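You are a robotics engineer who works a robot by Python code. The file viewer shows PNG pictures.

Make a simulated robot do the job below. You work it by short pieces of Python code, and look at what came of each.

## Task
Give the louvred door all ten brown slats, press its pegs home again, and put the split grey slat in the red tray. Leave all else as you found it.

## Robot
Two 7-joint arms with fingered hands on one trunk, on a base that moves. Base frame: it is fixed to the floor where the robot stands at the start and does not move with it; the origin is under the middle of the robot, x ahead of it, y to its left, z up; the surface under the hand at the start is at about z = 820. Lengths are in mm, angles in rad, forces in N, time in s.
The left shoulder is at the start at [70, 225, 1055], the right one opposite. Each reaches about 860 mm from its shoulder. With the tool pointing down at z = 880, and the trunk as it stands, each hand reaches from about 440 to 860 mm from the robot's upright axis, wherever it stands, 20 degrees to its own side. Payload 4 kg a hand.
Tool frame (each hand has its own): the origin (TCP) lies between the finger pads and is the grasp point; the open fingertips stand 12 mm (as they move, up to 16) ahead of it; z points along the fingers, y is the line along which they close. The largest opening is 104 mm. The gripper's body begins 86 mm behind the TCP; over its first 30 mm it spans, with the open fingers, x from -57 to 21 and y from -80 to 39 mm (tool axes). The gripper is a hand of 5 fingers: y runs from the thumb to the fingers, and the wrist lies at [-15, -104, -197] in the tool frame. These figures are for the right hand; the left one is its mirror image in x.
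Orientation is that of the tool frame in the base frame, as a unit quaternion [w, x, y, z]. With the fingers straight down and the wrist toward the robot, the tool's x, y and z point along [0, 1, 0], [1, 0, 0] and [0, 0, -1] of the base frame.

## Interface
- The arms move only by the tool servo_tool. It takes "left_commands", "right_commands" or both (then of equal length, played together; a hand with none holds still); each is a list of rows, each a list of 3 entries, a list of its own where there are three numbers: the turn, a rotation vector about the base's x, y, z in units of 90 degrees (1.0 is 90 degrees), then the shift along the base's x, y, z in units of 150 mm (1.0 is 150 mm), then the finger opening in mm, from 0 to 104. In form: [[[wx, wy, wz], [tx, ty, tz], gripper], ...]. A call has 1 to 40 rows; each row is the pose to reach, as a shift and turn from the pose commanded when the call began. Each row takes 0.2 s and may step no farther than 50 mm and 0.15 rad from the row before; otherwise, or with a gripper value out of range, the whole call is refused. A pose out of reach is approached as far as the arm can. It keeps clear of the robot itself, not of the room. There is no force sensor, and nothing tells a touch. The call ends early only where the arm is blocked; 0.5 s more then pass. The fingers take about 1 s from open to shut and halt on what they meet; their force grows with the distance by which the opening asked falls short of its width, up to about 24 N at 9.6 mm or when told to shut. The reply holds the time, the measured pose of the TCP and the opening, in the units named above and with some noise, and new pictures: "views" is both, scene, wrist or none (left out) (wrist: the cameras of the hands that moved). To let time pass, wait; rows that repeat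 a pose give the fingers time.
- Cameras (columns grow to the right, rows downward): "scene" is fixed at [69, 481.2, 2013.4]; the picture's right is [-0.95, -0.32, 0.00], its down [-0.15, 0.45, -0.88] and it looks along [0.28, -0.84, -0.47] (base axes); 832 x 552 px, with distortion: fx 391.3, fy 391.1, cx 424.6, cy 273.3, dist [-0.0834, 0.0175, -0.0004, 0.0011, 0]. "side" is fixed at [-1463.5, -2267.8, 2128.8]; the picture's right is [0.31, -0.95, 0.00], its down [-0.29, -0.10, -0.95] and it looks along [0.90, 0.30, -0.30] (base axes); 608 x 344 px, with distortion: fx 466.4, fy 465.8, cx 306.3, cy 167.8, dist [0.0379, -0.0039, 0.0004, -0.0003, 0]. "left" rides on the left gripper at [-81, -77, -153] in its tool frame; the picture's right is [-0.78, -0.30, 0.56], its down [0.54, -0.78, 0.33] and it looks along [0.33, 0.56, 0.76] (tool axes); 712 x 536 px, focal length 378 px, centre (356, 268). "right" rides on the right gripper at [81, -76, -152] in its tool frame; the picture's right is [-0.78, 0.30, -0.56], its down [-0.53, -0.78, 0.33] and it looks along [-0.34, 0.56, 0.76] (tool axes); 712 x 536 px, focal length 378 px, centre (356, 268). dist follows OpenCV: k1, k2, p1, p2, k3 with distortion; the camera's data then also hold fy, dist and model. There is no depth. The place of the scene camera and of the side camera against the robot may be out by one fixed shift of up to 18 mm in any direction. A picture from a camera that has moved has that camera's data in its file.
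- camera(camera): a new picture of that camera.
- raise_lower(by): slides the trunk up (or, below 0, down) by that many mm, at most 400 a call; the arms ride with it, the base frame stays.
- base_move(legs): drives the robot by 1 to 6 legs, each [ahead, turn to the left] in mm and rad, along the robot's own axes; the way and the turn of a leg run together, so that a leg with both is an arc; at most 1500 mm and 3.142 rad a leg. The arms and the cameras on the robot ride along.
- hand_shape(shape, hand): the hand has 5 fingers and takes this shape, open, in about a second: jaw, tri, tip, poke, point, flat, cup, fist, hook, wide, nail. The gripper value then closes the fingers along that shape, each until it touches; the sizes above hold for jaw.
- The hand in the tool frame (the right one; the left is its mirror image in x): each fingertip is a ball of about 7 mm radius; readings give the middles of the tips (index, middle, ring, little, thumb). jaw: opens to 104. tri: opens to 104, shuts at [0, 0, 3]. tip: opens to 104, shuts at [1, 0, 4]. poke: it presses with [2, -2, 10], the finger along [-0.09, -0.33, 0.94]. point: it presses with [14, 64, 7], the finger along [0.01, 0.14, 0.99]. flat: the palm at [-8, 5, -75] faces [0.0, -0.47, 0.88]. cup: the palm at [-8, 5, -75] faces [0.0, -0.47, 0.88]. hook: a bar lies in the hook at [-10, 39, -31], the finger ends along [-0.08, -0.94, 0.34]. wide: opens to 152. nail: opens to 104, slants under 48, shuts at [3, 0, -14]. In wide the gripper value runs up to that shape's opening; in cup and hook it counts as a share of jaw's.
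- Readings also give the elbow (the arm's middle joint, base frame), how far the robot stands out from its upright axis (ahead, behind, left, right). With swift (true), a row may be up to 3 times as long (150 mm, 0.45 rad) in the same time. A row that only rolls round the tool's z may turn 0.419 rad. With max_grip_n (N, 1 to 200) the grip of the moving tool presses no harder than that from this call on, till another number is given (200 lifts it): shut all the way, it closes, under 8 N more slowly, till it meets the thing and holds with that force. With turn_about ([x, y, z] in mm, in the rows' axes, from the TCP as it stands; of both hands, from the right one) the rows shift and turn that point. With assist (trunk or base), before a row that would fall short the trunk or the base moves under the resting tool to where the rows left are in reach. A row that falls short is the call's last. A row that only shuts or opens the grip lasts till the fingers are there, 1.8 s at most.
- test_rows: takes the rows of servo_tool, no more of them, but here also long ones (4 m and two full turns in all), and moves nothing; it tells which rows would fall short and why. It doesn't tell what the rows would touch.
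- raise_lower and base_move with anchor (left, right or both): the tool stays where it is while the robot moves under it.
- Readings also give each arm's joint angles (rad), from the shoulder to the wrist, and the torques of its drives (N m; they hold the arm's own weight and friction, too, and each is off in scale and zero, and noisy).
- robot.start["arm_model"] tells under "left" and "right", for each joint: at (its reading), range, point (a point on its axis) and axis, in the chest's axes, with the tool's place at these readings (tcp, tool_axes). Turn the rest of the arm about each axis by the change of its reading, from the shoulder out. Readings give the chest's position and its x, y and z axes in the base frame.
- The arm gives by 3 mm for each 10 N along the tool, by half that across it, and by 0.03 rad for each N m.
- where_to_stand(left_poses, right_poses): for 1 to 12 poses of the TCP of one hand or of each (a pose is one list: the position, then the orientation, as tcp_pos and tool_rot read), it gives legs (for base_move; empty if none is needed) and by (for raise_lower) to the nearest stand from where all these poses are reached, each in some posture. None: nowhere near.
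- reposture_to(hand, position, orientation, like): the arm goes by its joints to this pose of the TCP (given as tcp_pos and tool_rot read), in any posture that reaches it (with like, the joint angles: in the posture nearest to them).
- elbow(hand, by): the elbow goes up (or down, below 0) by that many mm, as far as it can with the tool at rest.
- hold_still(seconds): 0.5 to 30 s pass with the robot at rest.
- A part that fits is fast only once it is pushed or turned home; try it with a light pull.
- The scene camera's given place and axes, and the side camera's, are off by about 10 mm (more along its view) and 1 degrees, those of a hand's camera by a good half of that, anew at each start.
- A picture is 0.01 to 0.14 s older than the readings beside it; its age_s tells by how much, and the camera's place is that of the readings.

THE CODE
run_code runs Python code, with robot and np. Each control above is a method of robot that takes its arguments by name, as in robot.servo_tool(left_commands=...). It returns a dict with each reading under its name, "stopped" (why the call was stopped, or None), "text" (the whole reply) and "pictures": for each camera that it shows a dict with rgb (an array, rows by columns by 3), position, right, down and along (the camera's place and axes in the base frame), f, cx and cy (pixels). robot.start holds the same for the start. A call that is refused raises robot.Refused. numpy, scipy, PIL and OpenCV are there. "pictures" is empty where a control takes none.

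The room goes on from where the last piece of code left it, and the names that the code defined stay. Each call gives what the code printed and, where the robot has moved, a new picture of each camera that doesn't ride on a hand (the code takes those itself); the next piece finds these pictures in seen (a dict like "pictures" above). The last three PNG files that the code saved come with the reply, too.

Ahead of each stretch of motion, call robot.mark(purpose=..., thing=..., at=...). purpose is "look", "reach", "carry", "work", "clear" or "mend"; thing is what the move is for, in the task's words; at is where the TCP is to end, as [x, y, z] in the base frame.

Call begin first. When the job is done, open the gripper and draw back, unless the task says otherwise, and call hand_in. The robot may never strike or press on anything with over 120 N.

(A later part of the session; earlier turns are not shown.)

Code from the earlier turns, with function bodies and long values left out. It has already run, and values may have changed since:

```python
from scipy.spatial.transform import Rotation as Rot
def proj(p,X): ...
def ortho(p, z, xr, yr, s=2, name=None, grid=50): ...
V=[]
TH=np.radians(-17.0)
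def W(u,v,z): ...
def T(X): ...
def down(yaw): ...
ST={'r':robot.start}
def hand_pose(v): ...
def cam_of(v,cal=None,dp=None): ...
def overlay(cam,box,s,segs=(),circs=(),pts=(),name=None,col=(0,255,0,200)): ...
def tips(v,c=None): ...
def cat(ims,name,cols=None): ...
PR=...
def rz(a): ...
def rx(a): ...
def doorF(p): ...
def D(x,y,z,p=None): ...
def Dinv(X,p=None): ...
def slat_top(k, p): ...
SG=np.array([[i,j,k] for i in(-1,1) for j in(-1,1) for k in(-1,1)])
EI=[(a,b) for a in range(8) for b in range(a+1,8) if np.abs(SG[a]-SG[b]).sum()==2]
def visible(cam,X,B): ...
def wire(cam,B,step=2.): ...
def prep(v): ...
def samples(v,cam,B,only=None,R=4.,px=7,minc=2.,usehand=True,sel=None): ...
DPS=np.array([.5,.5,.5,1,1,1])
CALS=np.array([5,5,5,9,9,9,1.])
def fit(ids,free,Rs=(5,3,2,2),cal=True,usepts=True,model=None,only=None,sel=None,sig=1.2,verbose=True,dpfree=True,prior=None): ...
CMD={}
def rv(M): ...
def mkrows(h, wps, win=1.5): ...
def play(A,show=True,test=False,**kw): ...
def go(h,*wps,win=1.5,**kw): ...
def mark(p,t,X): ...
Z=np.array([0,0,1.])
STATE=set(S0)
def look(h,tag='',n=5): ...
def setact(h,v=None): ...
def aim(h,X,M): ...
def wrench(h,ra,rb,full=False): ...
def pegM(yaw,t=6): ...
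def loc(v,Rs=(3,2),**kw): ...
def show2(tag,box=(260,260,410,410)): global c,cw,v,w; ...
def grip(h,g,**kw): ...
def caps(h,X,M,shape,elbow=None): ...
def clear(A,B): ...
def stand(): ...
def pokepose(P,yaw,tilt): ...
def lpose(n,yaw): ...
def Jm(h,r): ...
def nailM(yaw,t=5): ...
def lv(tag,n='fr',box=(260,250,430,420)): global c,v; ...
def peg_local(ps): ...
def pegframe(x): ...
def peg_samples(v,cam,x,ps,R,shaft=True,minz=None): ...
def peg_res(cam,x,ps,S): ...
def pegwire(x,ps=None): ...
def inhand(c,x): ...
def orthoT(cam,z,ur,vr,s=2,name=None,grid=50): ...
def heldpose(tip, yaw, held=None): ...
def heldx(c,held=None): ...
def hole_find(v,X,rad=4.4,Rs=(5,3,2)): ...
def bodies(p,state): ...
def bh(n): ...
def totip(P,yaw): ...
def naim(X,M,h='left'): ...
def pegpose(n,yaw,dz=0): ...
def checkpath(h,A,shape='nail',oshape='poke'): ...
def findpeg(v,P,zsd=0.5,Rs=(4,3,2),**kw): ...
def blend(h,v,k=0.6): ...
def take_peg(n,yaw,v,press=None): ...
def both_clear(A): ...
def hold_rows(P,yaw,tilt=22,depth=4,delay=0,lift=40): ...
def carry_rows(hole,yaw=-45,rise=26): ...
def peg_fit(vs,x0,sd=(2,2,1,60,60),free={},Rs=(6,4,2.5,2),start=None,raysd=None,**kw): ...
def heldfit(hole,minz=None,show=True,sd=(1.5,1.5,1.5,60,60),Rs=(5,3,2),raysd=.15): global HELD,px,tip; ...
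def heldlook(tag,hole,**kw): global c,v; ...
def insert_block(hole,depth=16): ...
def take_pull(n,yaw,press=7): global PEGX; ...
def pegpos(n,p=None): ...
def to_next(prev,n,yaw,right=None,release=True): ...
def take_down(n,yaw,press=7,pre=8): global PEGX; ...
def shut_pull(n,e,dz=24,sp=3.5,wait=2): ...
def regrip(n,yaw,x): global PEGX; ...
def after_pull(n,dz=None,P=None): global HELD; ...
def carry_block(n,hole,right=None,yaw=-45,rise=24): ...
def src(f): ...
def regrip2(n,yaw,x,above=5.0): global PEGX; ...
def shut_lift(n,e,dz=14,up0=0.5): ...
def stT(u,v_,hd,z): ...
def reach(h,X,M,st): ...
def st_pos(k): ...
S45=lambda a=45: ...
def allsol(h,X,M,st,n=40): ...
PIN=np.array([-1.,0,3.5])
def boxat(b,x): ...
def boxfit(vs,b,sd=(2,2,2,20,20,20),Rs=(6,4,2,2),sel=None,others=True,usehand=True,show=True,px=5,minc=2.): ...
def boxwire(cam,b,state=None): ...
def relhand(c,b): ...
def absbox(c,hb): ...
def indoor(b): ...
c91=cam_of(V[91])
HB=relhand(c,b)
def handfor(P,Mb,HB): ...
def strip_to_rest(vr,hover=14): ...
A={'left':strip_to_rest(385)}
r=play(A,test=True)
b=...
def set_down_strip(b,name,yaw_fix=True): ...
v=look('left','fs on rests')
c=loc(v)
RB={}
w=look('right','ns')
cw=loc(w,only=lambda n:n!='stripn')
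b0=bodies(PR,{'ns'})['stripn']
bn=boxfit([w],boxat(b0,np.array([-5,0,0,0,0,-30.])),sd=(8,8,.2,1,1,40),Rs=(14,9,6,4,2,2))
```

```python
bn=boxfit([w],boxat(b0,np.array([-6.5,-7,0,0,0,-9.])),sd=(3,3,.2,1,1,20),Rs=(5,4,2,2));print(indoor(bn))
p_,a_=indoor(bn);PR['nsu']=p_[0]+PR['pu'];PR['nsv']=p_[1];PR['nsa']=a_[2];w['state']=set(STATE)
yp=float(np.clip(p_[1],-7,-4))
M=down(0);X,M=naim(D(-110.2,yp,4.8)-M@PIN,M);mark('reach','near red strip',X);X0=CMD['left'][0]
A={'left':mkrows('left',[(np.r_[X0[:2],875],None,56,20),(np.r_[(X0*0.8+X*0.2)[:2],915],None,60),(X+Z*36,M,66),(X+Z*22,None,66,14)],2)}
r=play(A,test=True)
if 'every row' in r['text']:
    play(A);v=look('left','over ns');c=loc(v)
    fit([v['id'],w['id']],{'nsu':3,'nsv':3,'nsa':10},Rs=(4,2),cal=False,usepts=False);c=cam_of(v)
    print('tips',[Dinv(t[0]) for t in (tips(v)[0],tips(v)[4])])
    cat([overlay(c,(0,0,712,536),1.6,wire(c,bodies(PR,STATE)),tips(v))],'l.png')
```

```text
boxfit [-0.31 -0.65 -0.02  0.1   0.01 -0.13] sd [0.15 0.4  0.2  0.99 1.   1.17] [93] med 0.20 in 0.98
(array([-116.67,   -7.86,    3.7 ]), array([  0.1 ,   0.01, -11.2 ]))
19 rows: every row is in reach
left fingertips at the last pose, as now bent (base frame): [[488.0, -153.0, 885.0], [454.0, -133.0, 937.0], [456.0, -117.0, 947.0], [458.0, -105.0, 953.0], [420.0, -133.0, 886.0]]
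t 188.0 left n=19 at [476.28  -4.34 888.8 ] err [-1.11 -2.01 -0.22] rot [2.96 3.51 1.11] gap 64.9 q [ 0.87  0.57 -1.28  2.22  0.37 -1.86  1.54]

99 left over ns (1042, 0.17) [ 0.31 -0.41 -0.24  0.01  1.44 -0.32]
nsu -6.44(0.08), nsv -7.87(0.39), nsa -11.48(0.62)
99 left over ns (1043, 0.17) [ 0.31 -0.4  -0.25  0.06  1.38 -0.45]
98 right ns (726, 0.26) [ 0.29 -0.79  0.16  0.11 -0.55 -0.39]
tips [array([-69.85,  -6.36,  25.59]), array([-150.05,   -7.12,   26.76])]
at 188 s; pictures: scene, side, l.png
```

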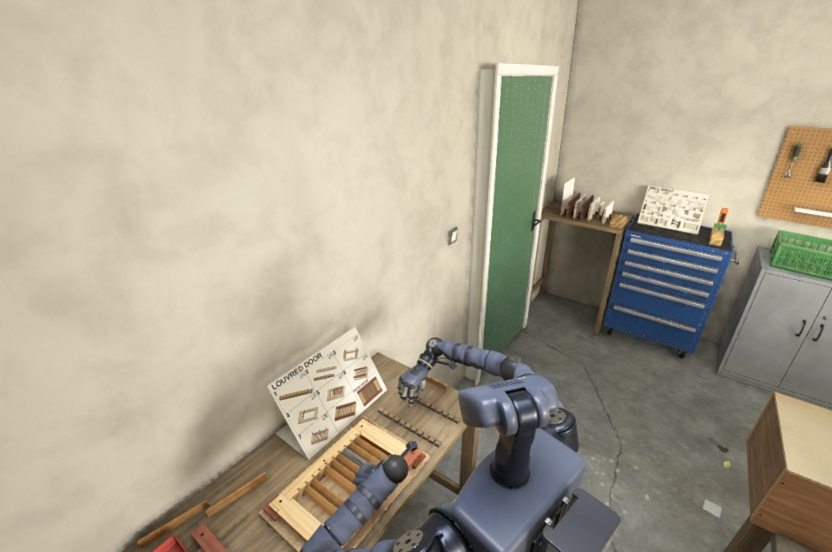

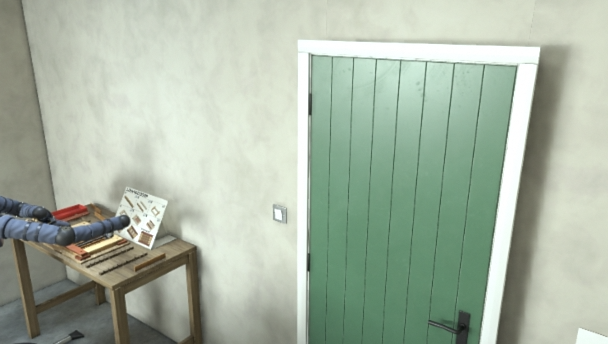

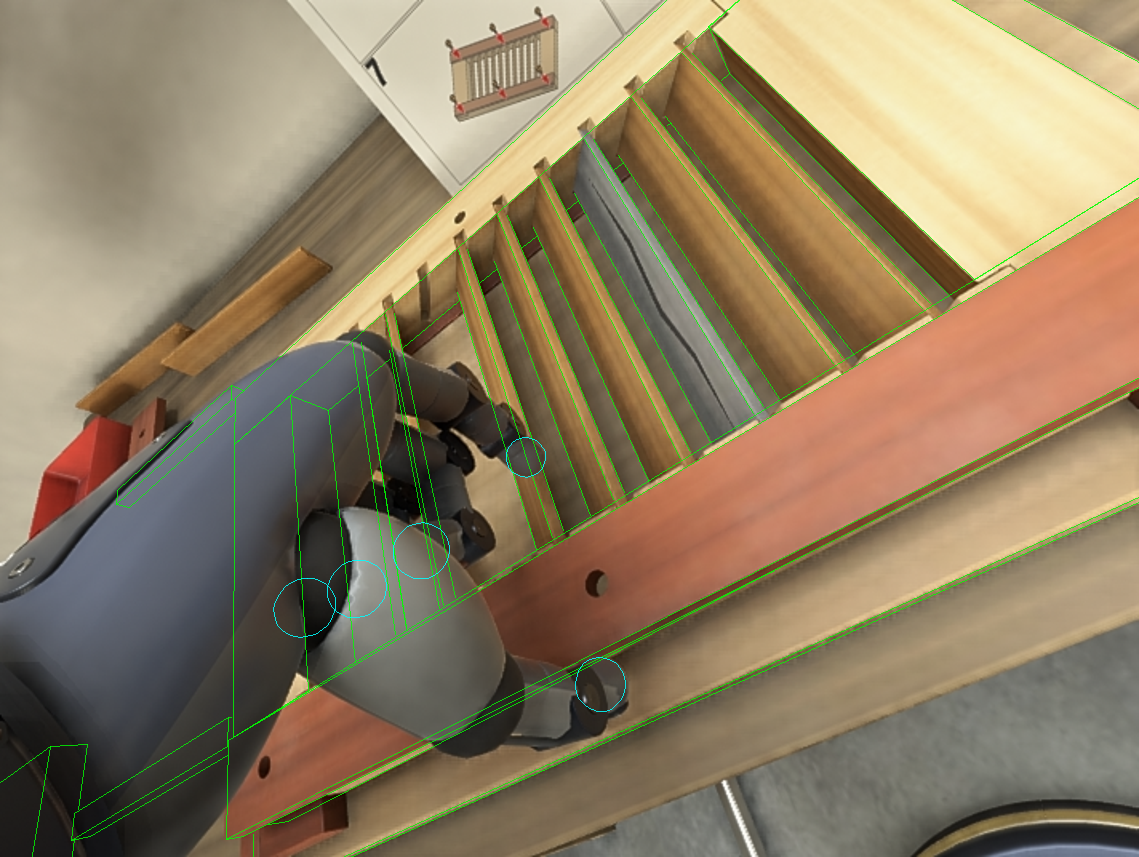

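```python
blend('left',v,0.8)
M=down(0);Xc,Mc=aim('left',D(-111.2,-7.2,5.4)-M@PIN,M)
go('left',(Xc+Z*6,Mc,64,12),(Xc,Mc,62,5),win=1)
v=look('left','at ns');c=loc(v);tp=[Dinv(t[0]) for t in (tips(v)[0],tips(v)[4])];print('tips',tp)
def pinch_lift(dz0,dxy=np.zeros(3),g=48,n=16):
    d=Z*dz0+dxy
    A=np.array([np.r_[0,0,0,d,g],np.r_[0,0,0,d,0],np.r_[0,0,0,d,0],np.r_[0,0,0,d+Z*4,0],np.r_[0,0,0,d+Z*12,0],np.r_[0,0,0,d+Z*22,0]])
    return play({'left':A},max_grip_n=n)
zt_=(tp[0][2]+tp[1][2])/2
if 2<zt_<7:
    mark('carry','near red strip',W(630,305,839))
    pinch_lift(4.4-zt_,g=50);STATE.discard('ns')
    v=look('left','ns lifted');c=loc(v);w=look('right','see ns lifted');cw=loc(w)
    b0=(c['X']+c['M']@np.array([0,-.3,3.9]),rz(TH-0.01),bn[2])
    b=boxfit([v,w],b0,sd=(3,2,2,40,30,30),Rs=(12,9,6,4,2,2));print(indoor(b));HB=relhand(c,b);print(HB)
    cat([overlay(c,(0,0,712,536),1.2,boxwire(c,b)),overlay(cw,(100,50,420,330),3,boxwire(cw,b))],'l.png')
```

```text
t 189.2 left n=4 at [474.59  -3.6  869.1 ] err [-1.5  -1.63  1.14] rot [ 2.69 -2.44  0.16] gap 61.6 q [ 0.83  0.58 -1.31  2.21  0.3  -1.81  1.56]

100 left at ns (1035, 0.18) [-0.05  0.32  0.34 -0.29  0.35 -0.6 ]
tips [array([-73.67,  -5.52,   6.17]), array([-151.57,   -4.94,    6.36])]
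t 191.7 left n=6 at [476.96  -3.5  889.6 ] err [ 0.87 -1.53  1.5 ] rot [ 1.5  -4.04  1.77] gap 34.2 q [ 0.87  0.57 -1.29  2.24  0.35 -1.86  1.55]

101 left ns lifted (833, 0.26) [ 0.18  0.73 -0.37 -0.33  2.2   1.24]

102 right see ns lifted (639, 0.26) [ 0.21 -0.68  0.12  0.32 -0.58 -0.35]
boxfit [ 0.45  2.02  2.23 12.93 37.81 -2.35] sd [0.17 0.61 0.4  2.9  5.44 1.2 ] [189, 67] med 0.19 in 0.96
(array([-109.87,   -3.7 ,   27.9 ]), array([ 13.12,  37.75, -12.52]))
(array([2.01, 0.18, 1.67]), array([[-0.01,  1.  , -0.02],
       [ 1.  ,  0.01,  0.04],
       [ 0.04, -0.01, -1.  ]]), array([ 20.09, 209.41,   3.72]))
at 192 s; pictures: scene, side, l.png
```

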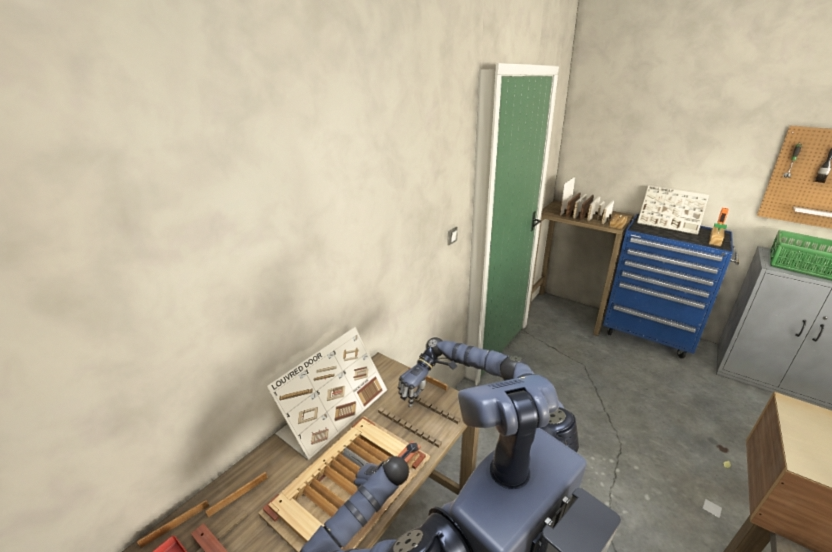

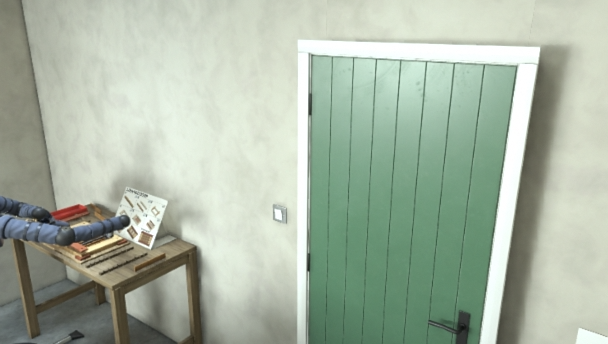

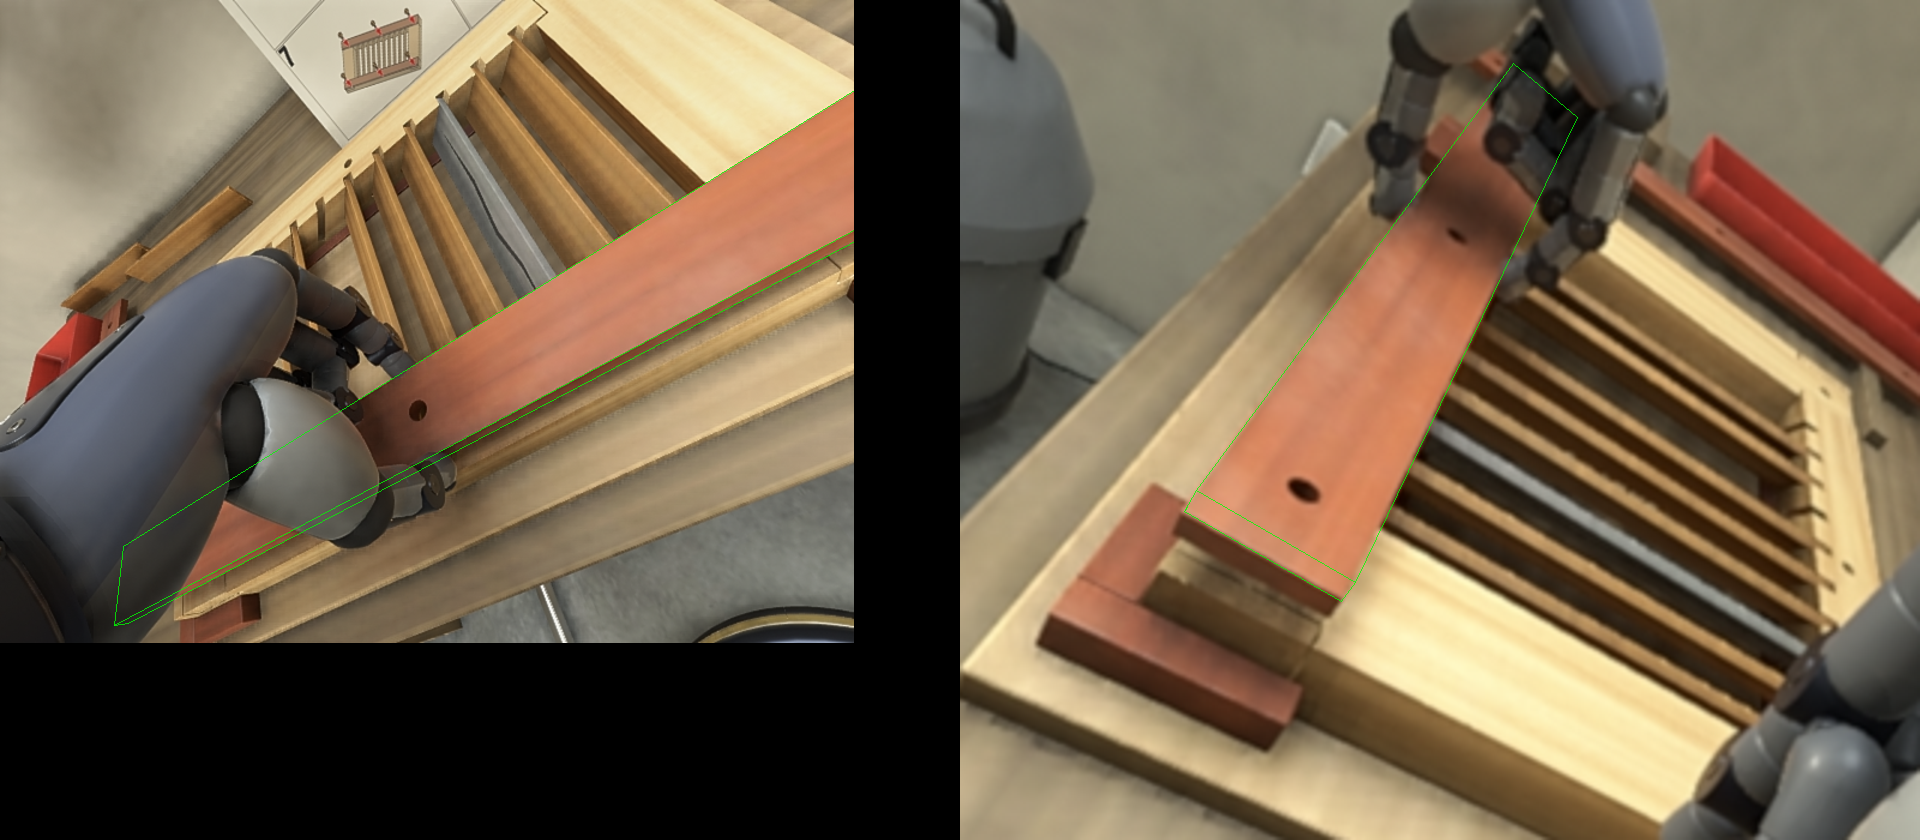

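```python
b=boxfit([v,w],boxat(b,np.array([0,-6,-1.,0,0,0])),sd=(2,2,2,20,30,20),Rs=(5,4,2,2));print(indoor(b));HB=relhand(c,b);print(HB[0])
A={'left':strip_to_rest(305)};r=play(A,test=True)
if 'every row' in r['text']:
    play(A);v=look('left','ns over rests');c=loc(v);b=boxfit([v],absbox(c,HB),sd=(.5,.5,.5,60,20,30),Rs=(12,8,5,3,2));print(T(b[0]),T(b[1][:,1])*1000)
    cat([overlay(c,(0,0,712,536),1.5,boxwire(c,b))],'l.png')
```

```text
boxfit [-0.05 -1.77  1.13  2.31 -0.77  1.01] sd [0.18 0.53 0.38 2.85 5.32 1.23] [190, 80] med 0.16 in 0.96
(array([-110.01,  -11.47,   27.93]), array([ 15.44,  36.96, -11.57]))
[-5.75  0.02  1.65]
20 rows: every row is in reach
left fingertips at the last pose, as now bent (base frame): [[690.0, 82.0, 846.0], [707.0, 107.0, 906.0], [723.0, 106.0, 913.0], [734.0, 102.0, 919.0], [704.0, 129.0, 847.0]]
t 196.0 left n=20 at [635.96 307.58 851.1 ] err [-0.39  1.05  1.27] rot [-3.84  2.85  4.58] gap 33.9 q [ 0.91  1.08 -1.04  1.1   2.   -1.31 -1.53]

103 left ns over rests (599, 0.21) [-0.78 -0.94 -0.51  1.77 -0.72  0.75]
boxfit [-0.09  0.   -0.43  3.07  1.91  4.98] sd [0.19 0.5  0.39 4.49 6.69 2.01] [192] med 0.08 in 0.99
[629.57 305.83 848.38] [999.89  -3.71  14.67]
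at 196 s; pictures: scene, side, l.png
```

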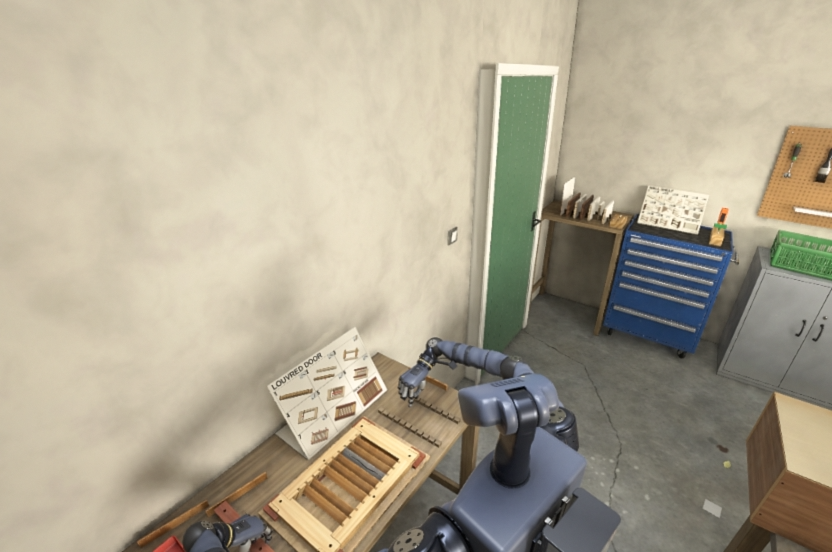

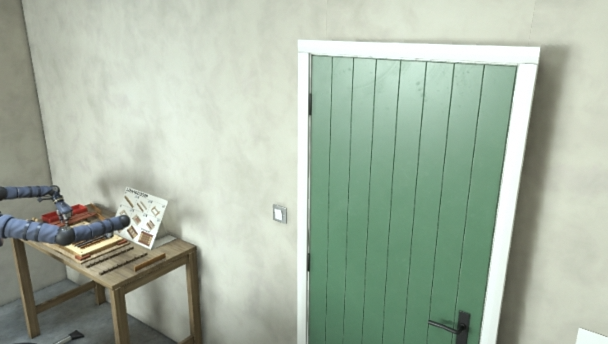

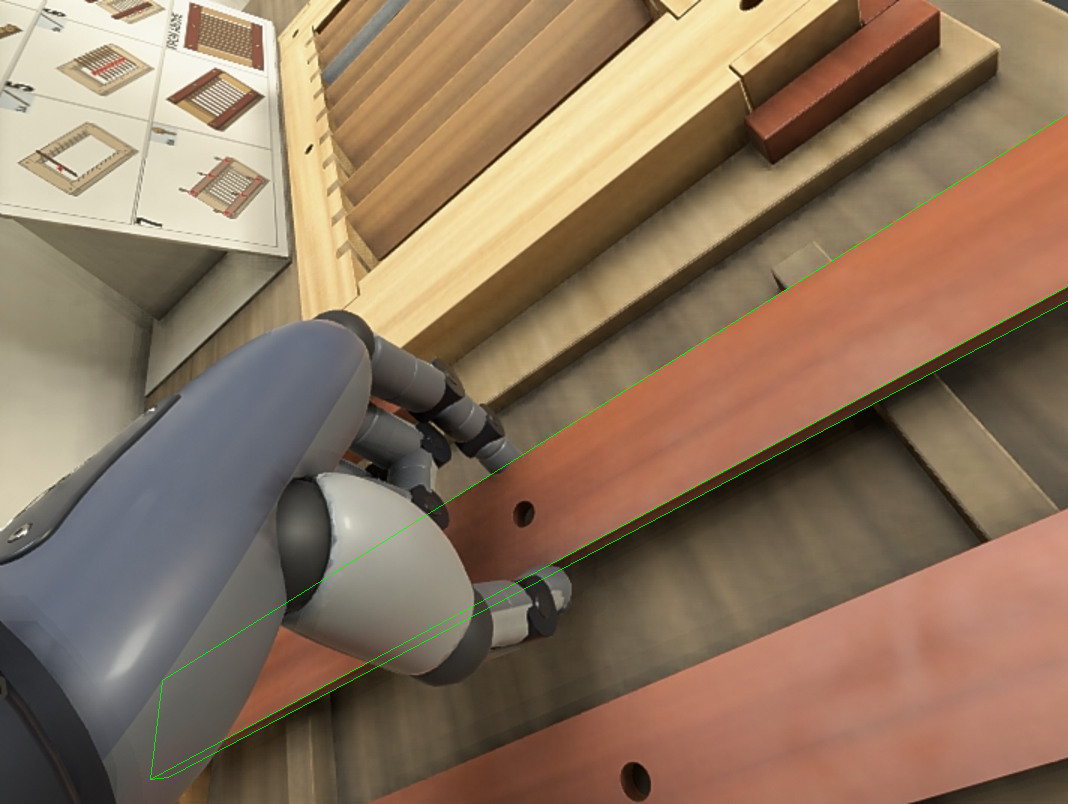

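```python
set_down_strip(b,'near red strip')
v=look('left','ns on rests');c=loc(v)
RB['ns']=boxfit([v],(W(629.6,305.8,834.8),rz(TH-np.pi/2),b[2]),sd=(3,.5,.5,2,2,30),Rs=(9,6,4,2));print(T(RB['ns'][0]))
w=look('right','open door',8);cw=loc(w)
cat([overlay(cw,(100,60,420,330),3.2),overlay(cam_of(V[100]),(230,0,520,220),3.4)],'l.png')
```

```text
t 197.0 left n=4 at [635.57 304.42 838.6 ] err [-0.79 -2.1   3.08] rot [-5.52  0.56  0.87] gap 33.8 q [ 0.89  1.06 -1.04  1.08  2.   -1.29 -1.55]
t 198.5 left n=1 at [633.98 305.51 835.5 ] err [-2.37 -1.02 -0.02] rot [-1.86  3.14  0.86] gap 55.8 q [ 0.89  1.06 -1.04  1.08  2.   -1.29 -1.55]

104 left ns on rests (547, 0.21) [-0.39 -0.73  0.31  1.03 -0.77  0.79]
boxfit [ 2.24 -0.    0.27 -0.27  0.48 -5.94] sd [0.13 0.5  0.3  1.79 1.92 0.84] [209] med 0.12 in 0.99
[629.6  303.56 835.07]

105 right open door (691, 0.27) [ 0.44 -0.82  0.17  0.1  -0.43 -0.42]
at 199 s; pictures: scene, side
```

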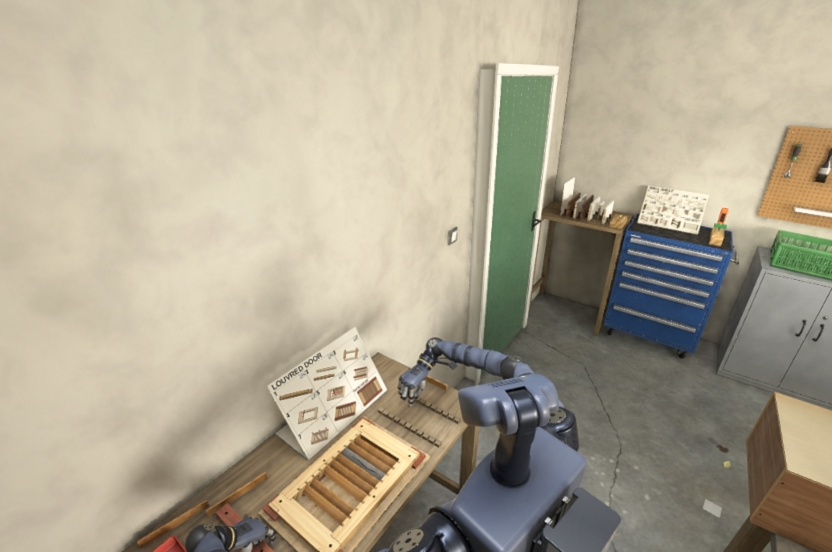

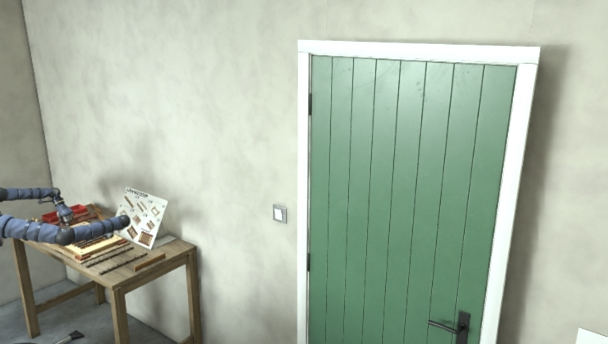

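```python
cat([overlay(cw,(100,60,420,330),3.2),overlay(cam_of(V[100]),(230,0,520,220),3.4)],'a.png')
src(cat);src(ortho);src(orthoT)
```

```text
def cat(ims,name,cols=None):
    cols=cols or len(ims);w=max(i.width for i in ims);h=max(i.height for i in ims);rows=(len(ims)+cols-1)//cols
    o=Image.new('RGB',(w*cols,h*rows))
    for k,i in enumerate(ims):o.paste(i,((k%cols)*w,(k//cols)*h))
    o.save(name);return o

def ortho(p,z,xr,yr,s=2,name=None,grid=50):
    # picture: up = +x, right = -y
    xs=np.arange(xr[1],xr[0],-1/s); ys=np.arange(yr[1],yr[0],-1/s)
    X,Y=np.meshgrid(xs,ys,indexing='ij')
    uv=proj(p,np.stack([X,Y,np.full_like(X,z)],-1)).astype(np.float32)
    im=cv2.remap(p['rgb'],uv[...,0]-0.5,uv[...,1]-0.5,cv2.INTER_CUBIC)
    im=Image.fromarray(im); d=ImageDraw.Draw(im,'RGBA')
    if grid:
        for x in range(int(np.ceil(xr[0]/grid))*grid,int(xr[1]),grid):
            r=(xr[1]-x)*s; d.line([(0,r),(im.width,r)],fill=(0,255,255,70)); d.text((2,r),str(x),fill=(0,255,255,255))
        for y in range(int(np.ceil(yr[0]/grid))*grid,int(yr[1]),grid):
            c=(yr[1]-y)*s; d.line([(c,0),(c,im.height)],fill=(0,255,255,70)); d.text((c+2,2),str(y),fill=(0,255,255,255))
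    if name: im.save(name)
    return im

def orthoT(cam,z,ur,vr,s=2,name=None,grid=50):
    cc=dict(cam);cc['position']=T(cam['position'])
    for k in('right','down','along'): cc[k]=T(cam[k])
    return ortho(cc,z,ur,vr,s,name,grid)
at 199 s; pictures: none, as the robot has not moved
```

```python
overlay(cw,(100,60,420,330),3.8,name='a.png')
ims=[orthoT(cam_of(V[i]),PR['zt'],(665,725),(-215,215),4,grid=0) for i in(100,93,104)]+[orthoT(cw,PR['zt'],(450,510),(-215,215),4,grid=0),orthoT(cw,PR['zt'],(665,725),(-215,215),4,grid=0)]
cat(ims,'b.png',1)
```

```text
at 199 s; pictures: a.png, b.png
```

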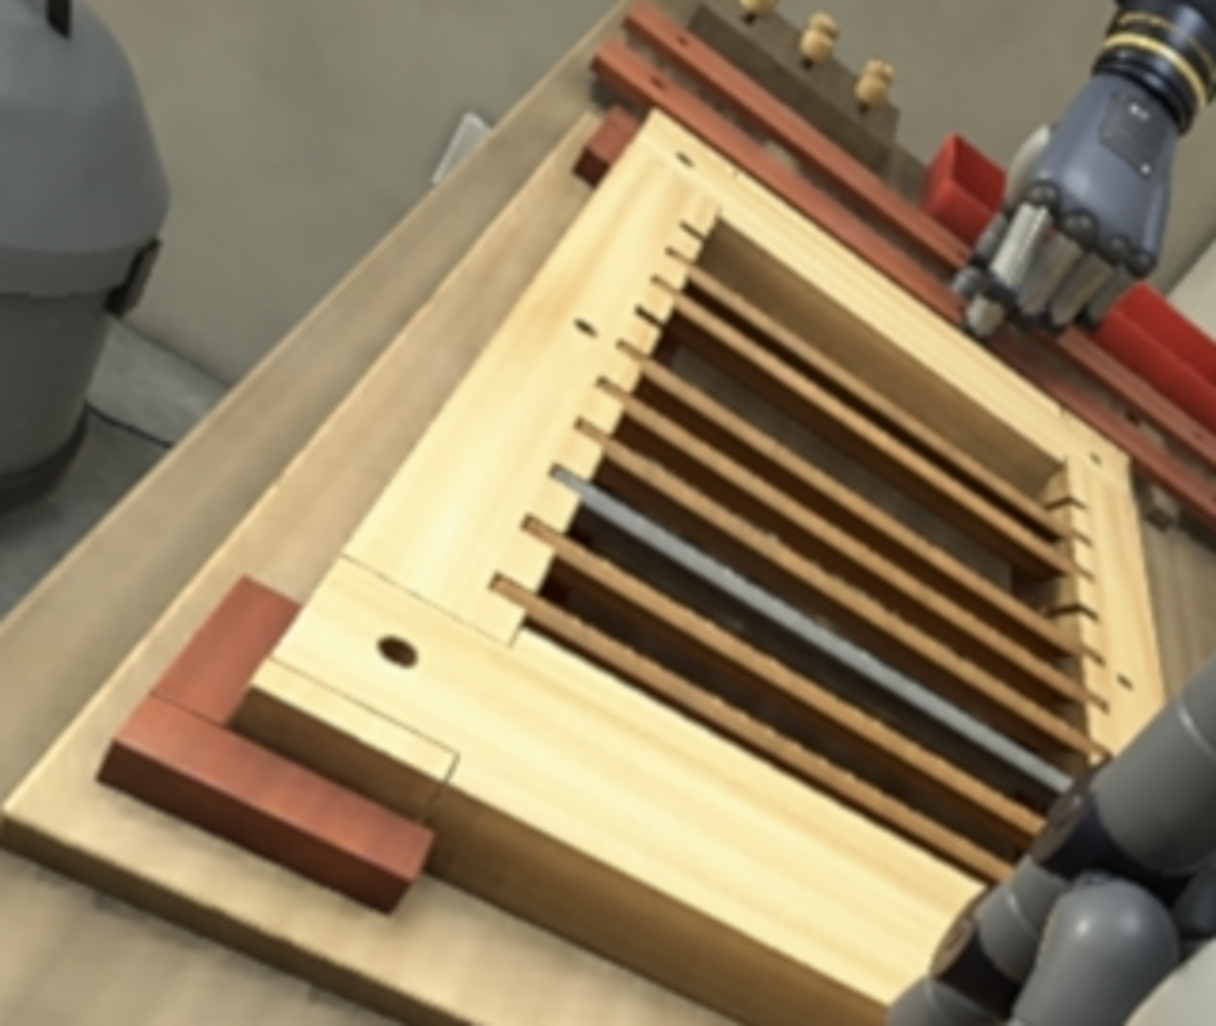

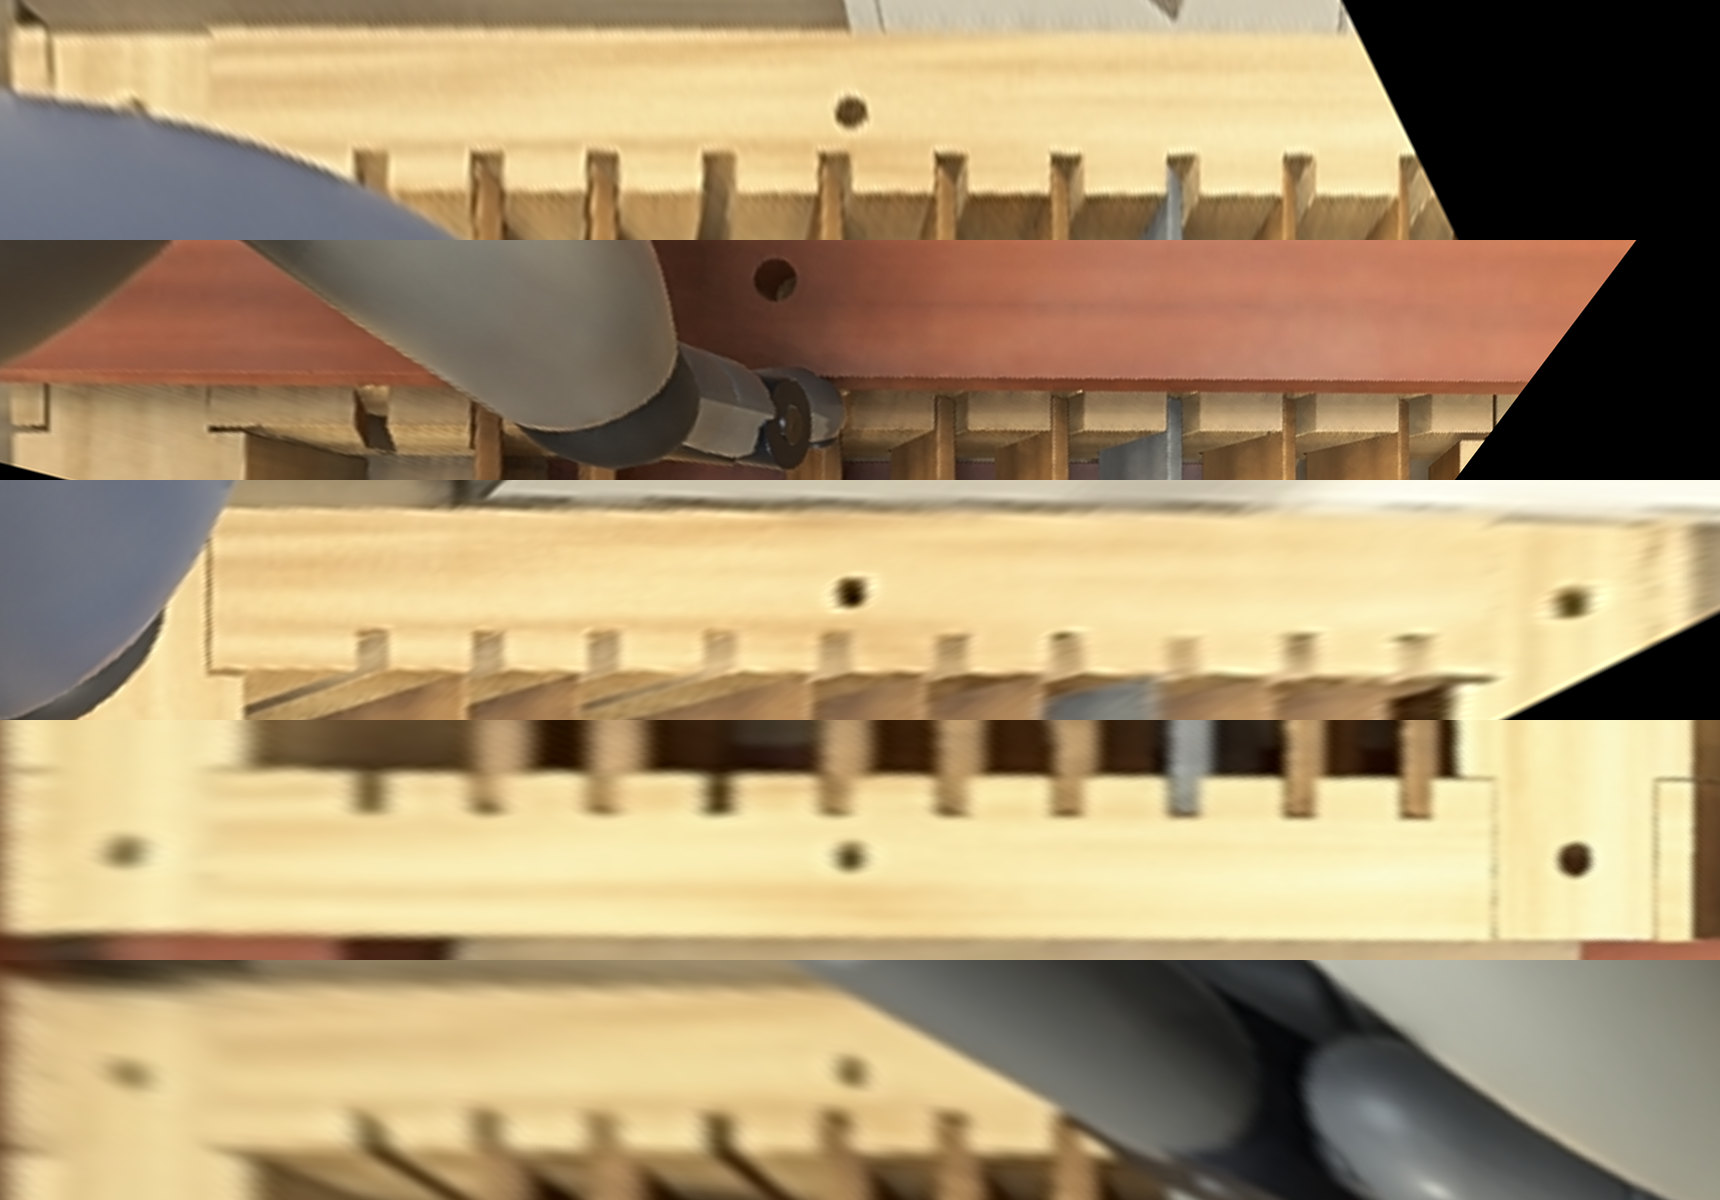

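```python
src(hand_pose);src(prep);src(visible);print(DPS,CALS)
PR.update(dict(fu=0.,fv=0.,fa=-6.,nu=0.,nv=0.,na=-6.,Lu=0.,Lv=0.,La=0.,Ru=0.,Rv=0.,Ra=0.,gy=-10.6,gw=8.1,gd=10.,ga=45.))
for k in range(1,11): PR['su%d'%k]=0.
def stileF(n,p=None):
    p=p or PR;o,R=doorF(p);sg=1 if n=='f' else -1
    return o+R@np.array([sg*p['pu']+p[n+'u'],p[n+'v'],0]),R@rz(p[n+'a']/1000),sg
def mouth(k,n,p=None):
    p=p or PR;o,R,sg=stileF(n,p);return o+R@np.array([sg*(p['hin']+p['gd']/2-p['pu']),p['gy']+(5.5-k)*p['sp'],0])
def slotF(k,p=None):
    p=p or PR;a,b=mouth(k,'n',p),mouth(k,'f',p);x=(b-a)/np.linalg.norm(b-a);return (a+b)/2,np.stack([x,np.cross(Z,x),Z],1)
def seated(k,p=None):
    p=p or PR;o,R=slotF(k,p);a=np.radians(p['sa']);M=rx(a);t=slat_top(k,p)-np.array([0,p['gy']+(5.5-k)*p['sp'],0])
    return (o+R@(t-M[:,2]*p['sw']/2+np.array([p['su%d'%k],0,0])),R@M,np.array([p['sl']/2,p['st']/2,p['sw']/2]))
def bodies0(p,state):
    o,R=doorF(p);B={}
    for n in 'nf':
        os_,Rs_,sg=stileF(n,p)
        B['stile'+n]=(os_+Rs_@np.array([sg*((p['hin']+p['hout'])/2-p['pu']),0,-p['hd']/2]),Rs_,np.array([(p['hout']-p['hin'])/2,p['hl'],p['hd']/2]))
        if n+'s' in state: B['strip'+n]=(o+R@np.array([sg*p['pu']+p[n+'su'],p[n+'sv'],p['ts']/2]),R@rz(p[n+'sa']/1000),np.array([p['sw2']/2,p['hl'],p['ts']/2]))
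        else:
            for k in range(1,11):
                m=mouth(k,n,p);B['mouth%d%s'%(k,n)]=(m+Z*0.02,Rs_,np.array([p['gd']/2,p['gw']/2,0.01]))
                if k not in state:
                    M=Rs_@rx(np.radians(p['ga']));B['groove%d%s'%(k,n)]=(m-Rs_[:,0]*sg*(p['gd']/2+0.02)-M[:,2]*16,M,np.array([0.01,p['gw']/2*np.cos(np.radians(p['ga'])),12.5]))
    for n,sg in(('L',1),('R',-1)):
        B['rail'+n]=(o+R@np.array([p[n+'u'],sg*(p['rin']+p['rout'])/2+p[n+'v'],-p['hd']/2]),R@rz(p[n+'a']/1000),np.array([p['hin'],(p['rout']-p['rin'])/2,p['hd']/2]))
    for k in range(1,11):
        if k in state: B['slat%d'%k]=seated(k,p)
    return B
def SEL(n,a,b):
    if n.startswith('mouth'):
        if a[2]<0 or b[2]<0: return False
        return not(a[0]==b[0] and a[0]==(-1 if n[-1]=='f' else 1))
    if n.startswith('groove'): return a[2]!=b[2] and a[0]==(-1 if n[-1]=='f' else 1)
    if n.startswith('rail'): return a[0]!=b[0]
    return True
_fit=fit
def loc(v,Rs=(3,2),**kw):
    kw.setdefault('sel',SEL);fit([v['id']],{},Rs=Rs,cal=False,usepts=False,**kw);return cam_of(v)
ids=[99,100,101,103,104,105]
V[101]['state']=V[101]['state']-{'ns'}
fr=dict(fu=1,fv=1,fa=4,nu=1,nv=1,na=4,Lv=1,La=5,Rv=1,Ra=5,gy=1,gw=1,gd=1,s0=1,sz=.3,sp=.1)
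fit(ids,fr,Rs=(4,3,2,2),cal=False,usepts=False,sel=SEL)
c100=cam_of(V[100]);cw=cam_of(w)
overlay(c100,(230,0,520,220),5,wire(c100,bodies(PR,V[100]['state'])),name='a.png');overlay(cw,(180,100,420,300),6,wire(cw,bodies(PR,STATE)),name='b.png')
```

```text
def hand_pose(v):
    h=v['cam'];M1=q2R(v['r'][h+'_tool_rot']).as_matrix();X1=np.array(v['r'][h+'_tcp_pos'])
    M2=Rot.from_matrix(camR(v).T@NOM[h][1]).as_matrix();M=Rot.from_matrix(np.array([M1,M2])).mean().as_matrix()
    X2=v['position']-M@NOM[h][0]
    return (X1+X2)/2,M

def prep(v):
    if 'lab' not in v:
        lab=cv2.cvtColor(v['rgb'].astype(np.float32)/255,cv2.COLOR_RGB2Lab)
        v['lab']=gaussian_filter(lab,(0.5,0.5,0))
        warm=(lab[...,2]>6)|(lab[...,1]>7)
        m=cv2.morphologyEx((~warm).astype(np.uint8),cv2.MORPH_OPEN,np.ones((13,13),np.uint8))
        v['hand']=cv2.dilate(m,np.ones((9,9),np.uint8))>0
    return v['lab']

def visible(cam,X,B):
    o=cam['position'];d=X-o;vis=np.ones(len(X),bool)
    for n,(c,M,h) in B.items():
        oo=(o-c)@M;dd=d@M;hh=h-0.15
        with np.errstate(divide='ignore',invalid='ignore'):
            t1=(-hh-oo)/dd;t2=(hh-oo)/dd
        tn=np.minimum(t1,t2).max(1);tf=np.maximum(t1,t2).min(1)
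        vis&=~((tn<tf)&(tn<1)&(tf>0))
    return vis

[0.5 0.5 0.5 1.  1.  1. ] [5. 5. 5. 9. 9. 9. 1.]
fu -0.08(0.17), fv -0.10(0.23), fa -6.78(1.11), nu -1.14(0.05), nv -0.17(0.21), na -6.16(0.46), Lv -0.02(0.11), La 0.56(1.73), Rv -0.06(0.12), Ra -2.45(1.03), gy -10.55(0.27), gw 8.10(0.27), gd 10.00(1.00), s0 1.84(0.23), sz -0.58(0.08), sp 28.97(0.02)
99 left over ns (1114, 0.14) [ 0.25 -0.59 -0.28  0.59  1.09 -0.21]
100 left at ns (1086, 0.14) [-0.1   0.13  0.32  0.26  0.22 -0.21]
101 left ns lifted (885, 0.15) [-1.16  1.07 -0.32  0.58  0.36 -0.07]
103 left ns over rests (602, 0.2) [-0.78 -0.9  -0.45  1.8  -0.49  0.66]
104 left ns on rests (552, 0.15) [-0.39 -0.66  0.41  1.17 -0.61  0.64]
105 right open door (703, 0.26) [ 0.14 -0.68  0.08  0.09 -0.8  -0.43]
at 199 s; pictures: a.png, b.png
```

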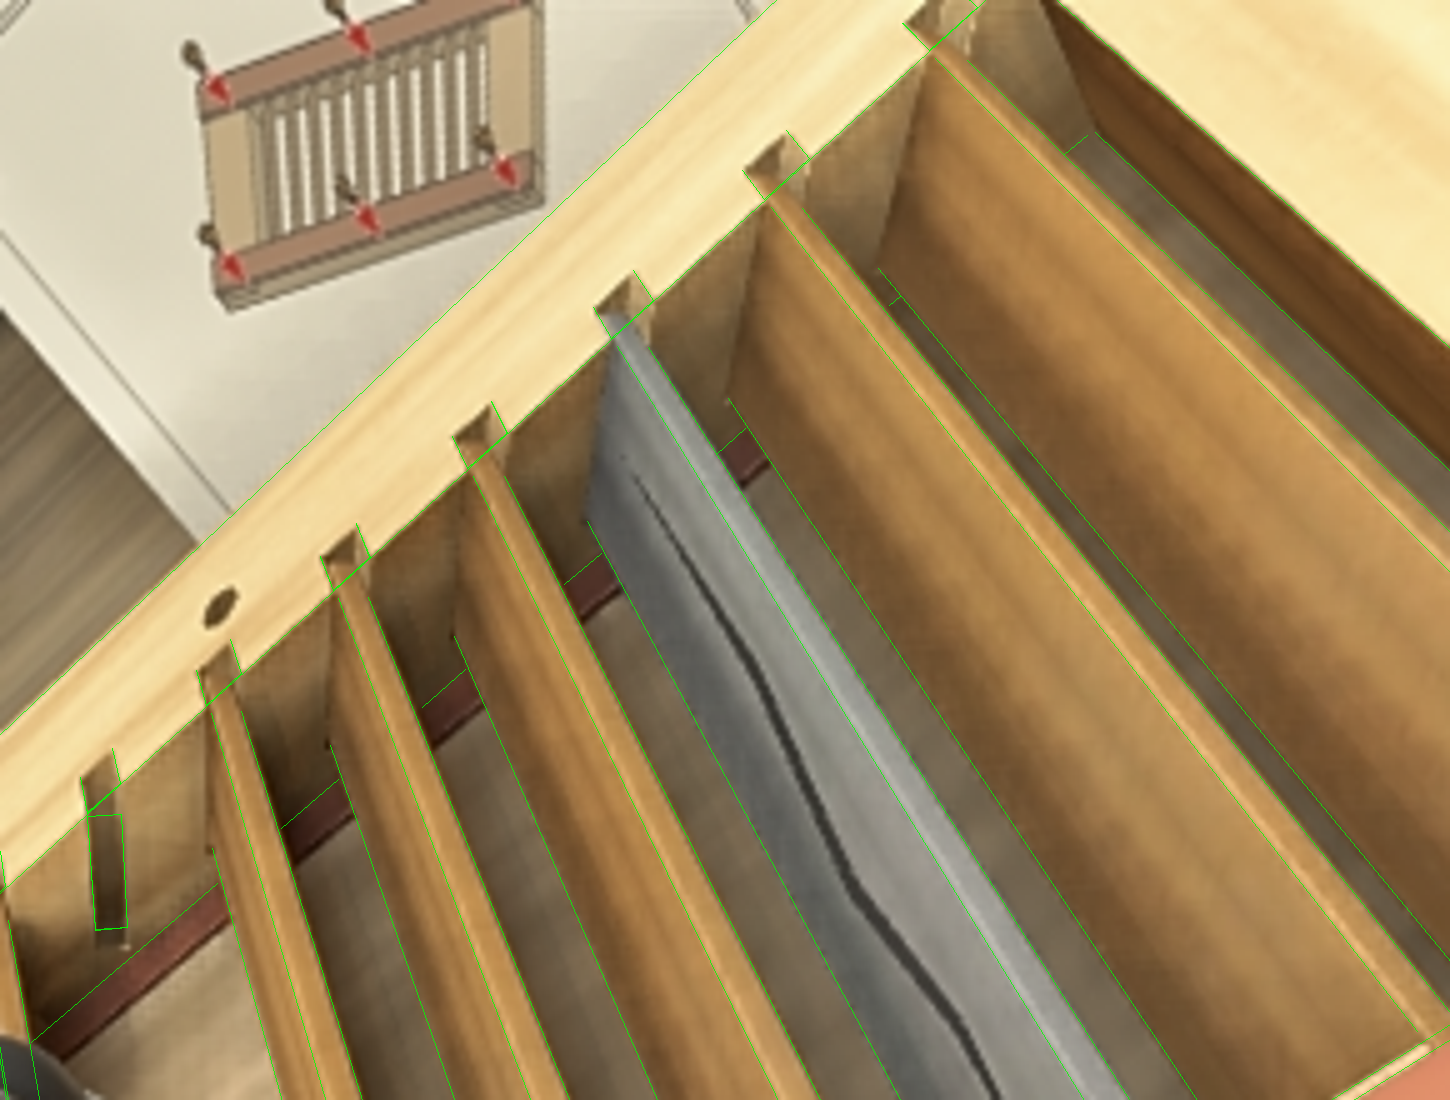

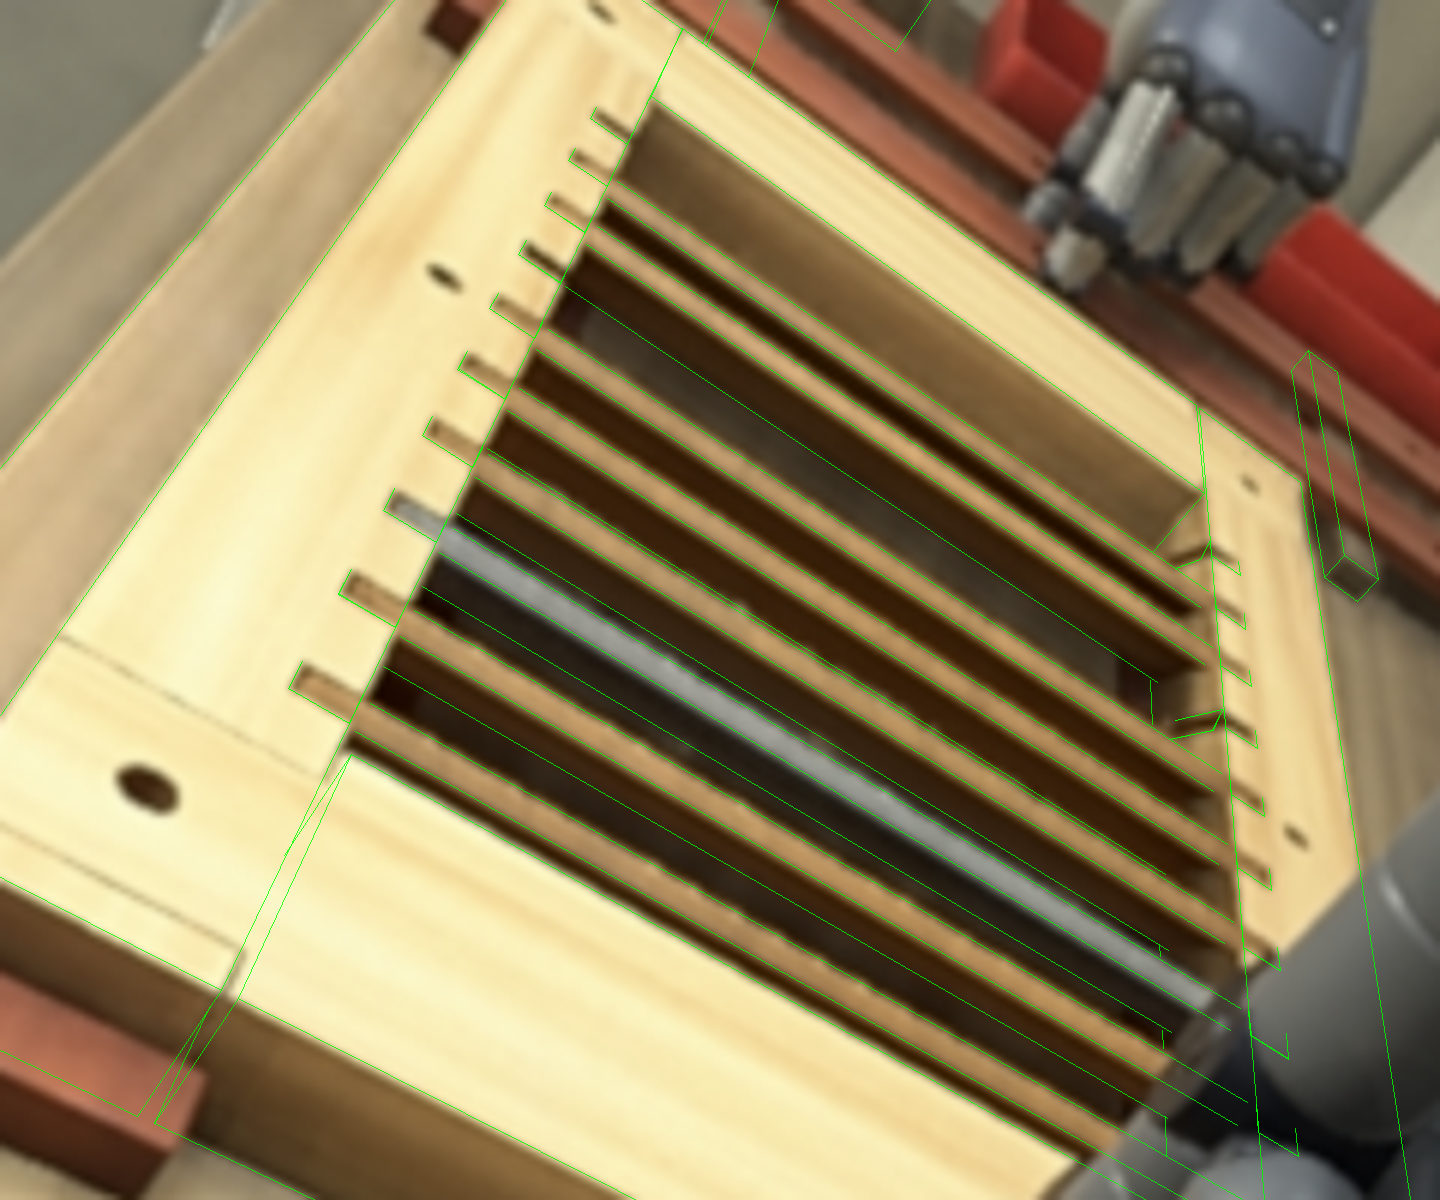

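```python
def visible(cam,X,B):
    o=cam['position'];d=X-o;vis=np.ones(len(X),bool)
    for n,(c_,M,h) in B.items():
        if h.min()<0.2: continue
        oo=(o-c_)@M;dd=d@M;hh=h-0.15
        with np.errstate(divide='ignore',invalid='ignore'):
            t1=(-hh-oo)/dd;t2=(hh-oo)/dd
        tn=np.minimum(t1,t2).max(1);tf=np.maximum(t1,t2).min(1)
        vis&=~((tn<tf)&(tn<1)&(tf>0))
    return vis
fit(ids,fr,Rs=(3,2,2),cal=False,usepts=False,sel=SEL)
print([(v_['id'],v_['cam'],v_['tag']) for v_ in V[:32]])
c99=cam_of(V[99]);overlay(c99,(0,120,260,360),5,name='a.png')
```

```text
fu -0.07(0.17), fv -0.13(0.23), fa -6.87(1.08), nu -1.14(0.05), nv -0.19(0.21), na -6.15(0.46), Lv -0.02(0.11), La 0.60(1.73), Rv -0.05(0.12), Ra -2.58(1.03), gy -10.52(0.28), gw 8.06(0.29), gd 9.70(0.35), s0 1.87(0.23), sz -0.56(0.08), sp 28.97(0.02)
99 left over ns (1124, 0.13) [ 0.26 -0.58 -0.27  0.59  1.08 -0.22]
100 left at ns (1087, 0.14) [-0.1   0.14  0.34  0.27  0.2  -0.22]
101 left ns lifted (882, 0.15) [-1.16  1.08 -0.31  0.58  0.32 -0.05]
103 left ns over rests (615, 0.2) [-0.79 -0.89 -0.44  1.77 -0.5   0.67]
104 left ns on rests (564, 0.15) [-0.39 -0.65  0.42  1.15 -0.6   0.61]
105 right open door (714, 0.26) [ 0.14 -0.68  0.08  0.06 -0.84 -0.41]
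[(0, 'left', 'start'), (1, 'right', 'start'), (2, 'scene', 'start'), (3, 'side', 'start'), (4, 'left', 'raised'), (5, 'right', 'raised'), (6, 'left', 'turned'), (7, 'right', 'turned'), (8, 'scene', 'turned'), (9, 'left', 'above fr'), (10, 'left', 'at fr'), (11, 'right', 'at fr'), (12, 'right', 'at fr'), (13, 'left', 'at fr tilt'), (14, 'right', 'at fr tilt'), (15, 'left', 'grip fr'), (16, 'right', 'grip fr'), (17, 'left', 'pull fr'), (18, 'right', 'pull fr'), (19, 'left', 'nail'), (20, 'right', 'nail'), (21, 'left', 'nail down'), (22, 'right', 'nail down'), (23, 'left', 'nail shut'), (24, 'right', 'nail shut'), (25, 'left', 'nail pull'), (26, 'right', 'nail pull'), (27, 'left', 'nail pull2'), (28, 'right', 'nail pull2'), (29, 'right', 'beside rail'), (30, 'left', 'door down'), (31, 'right', 'hold')]
at 199 s; pictures: a.png
```

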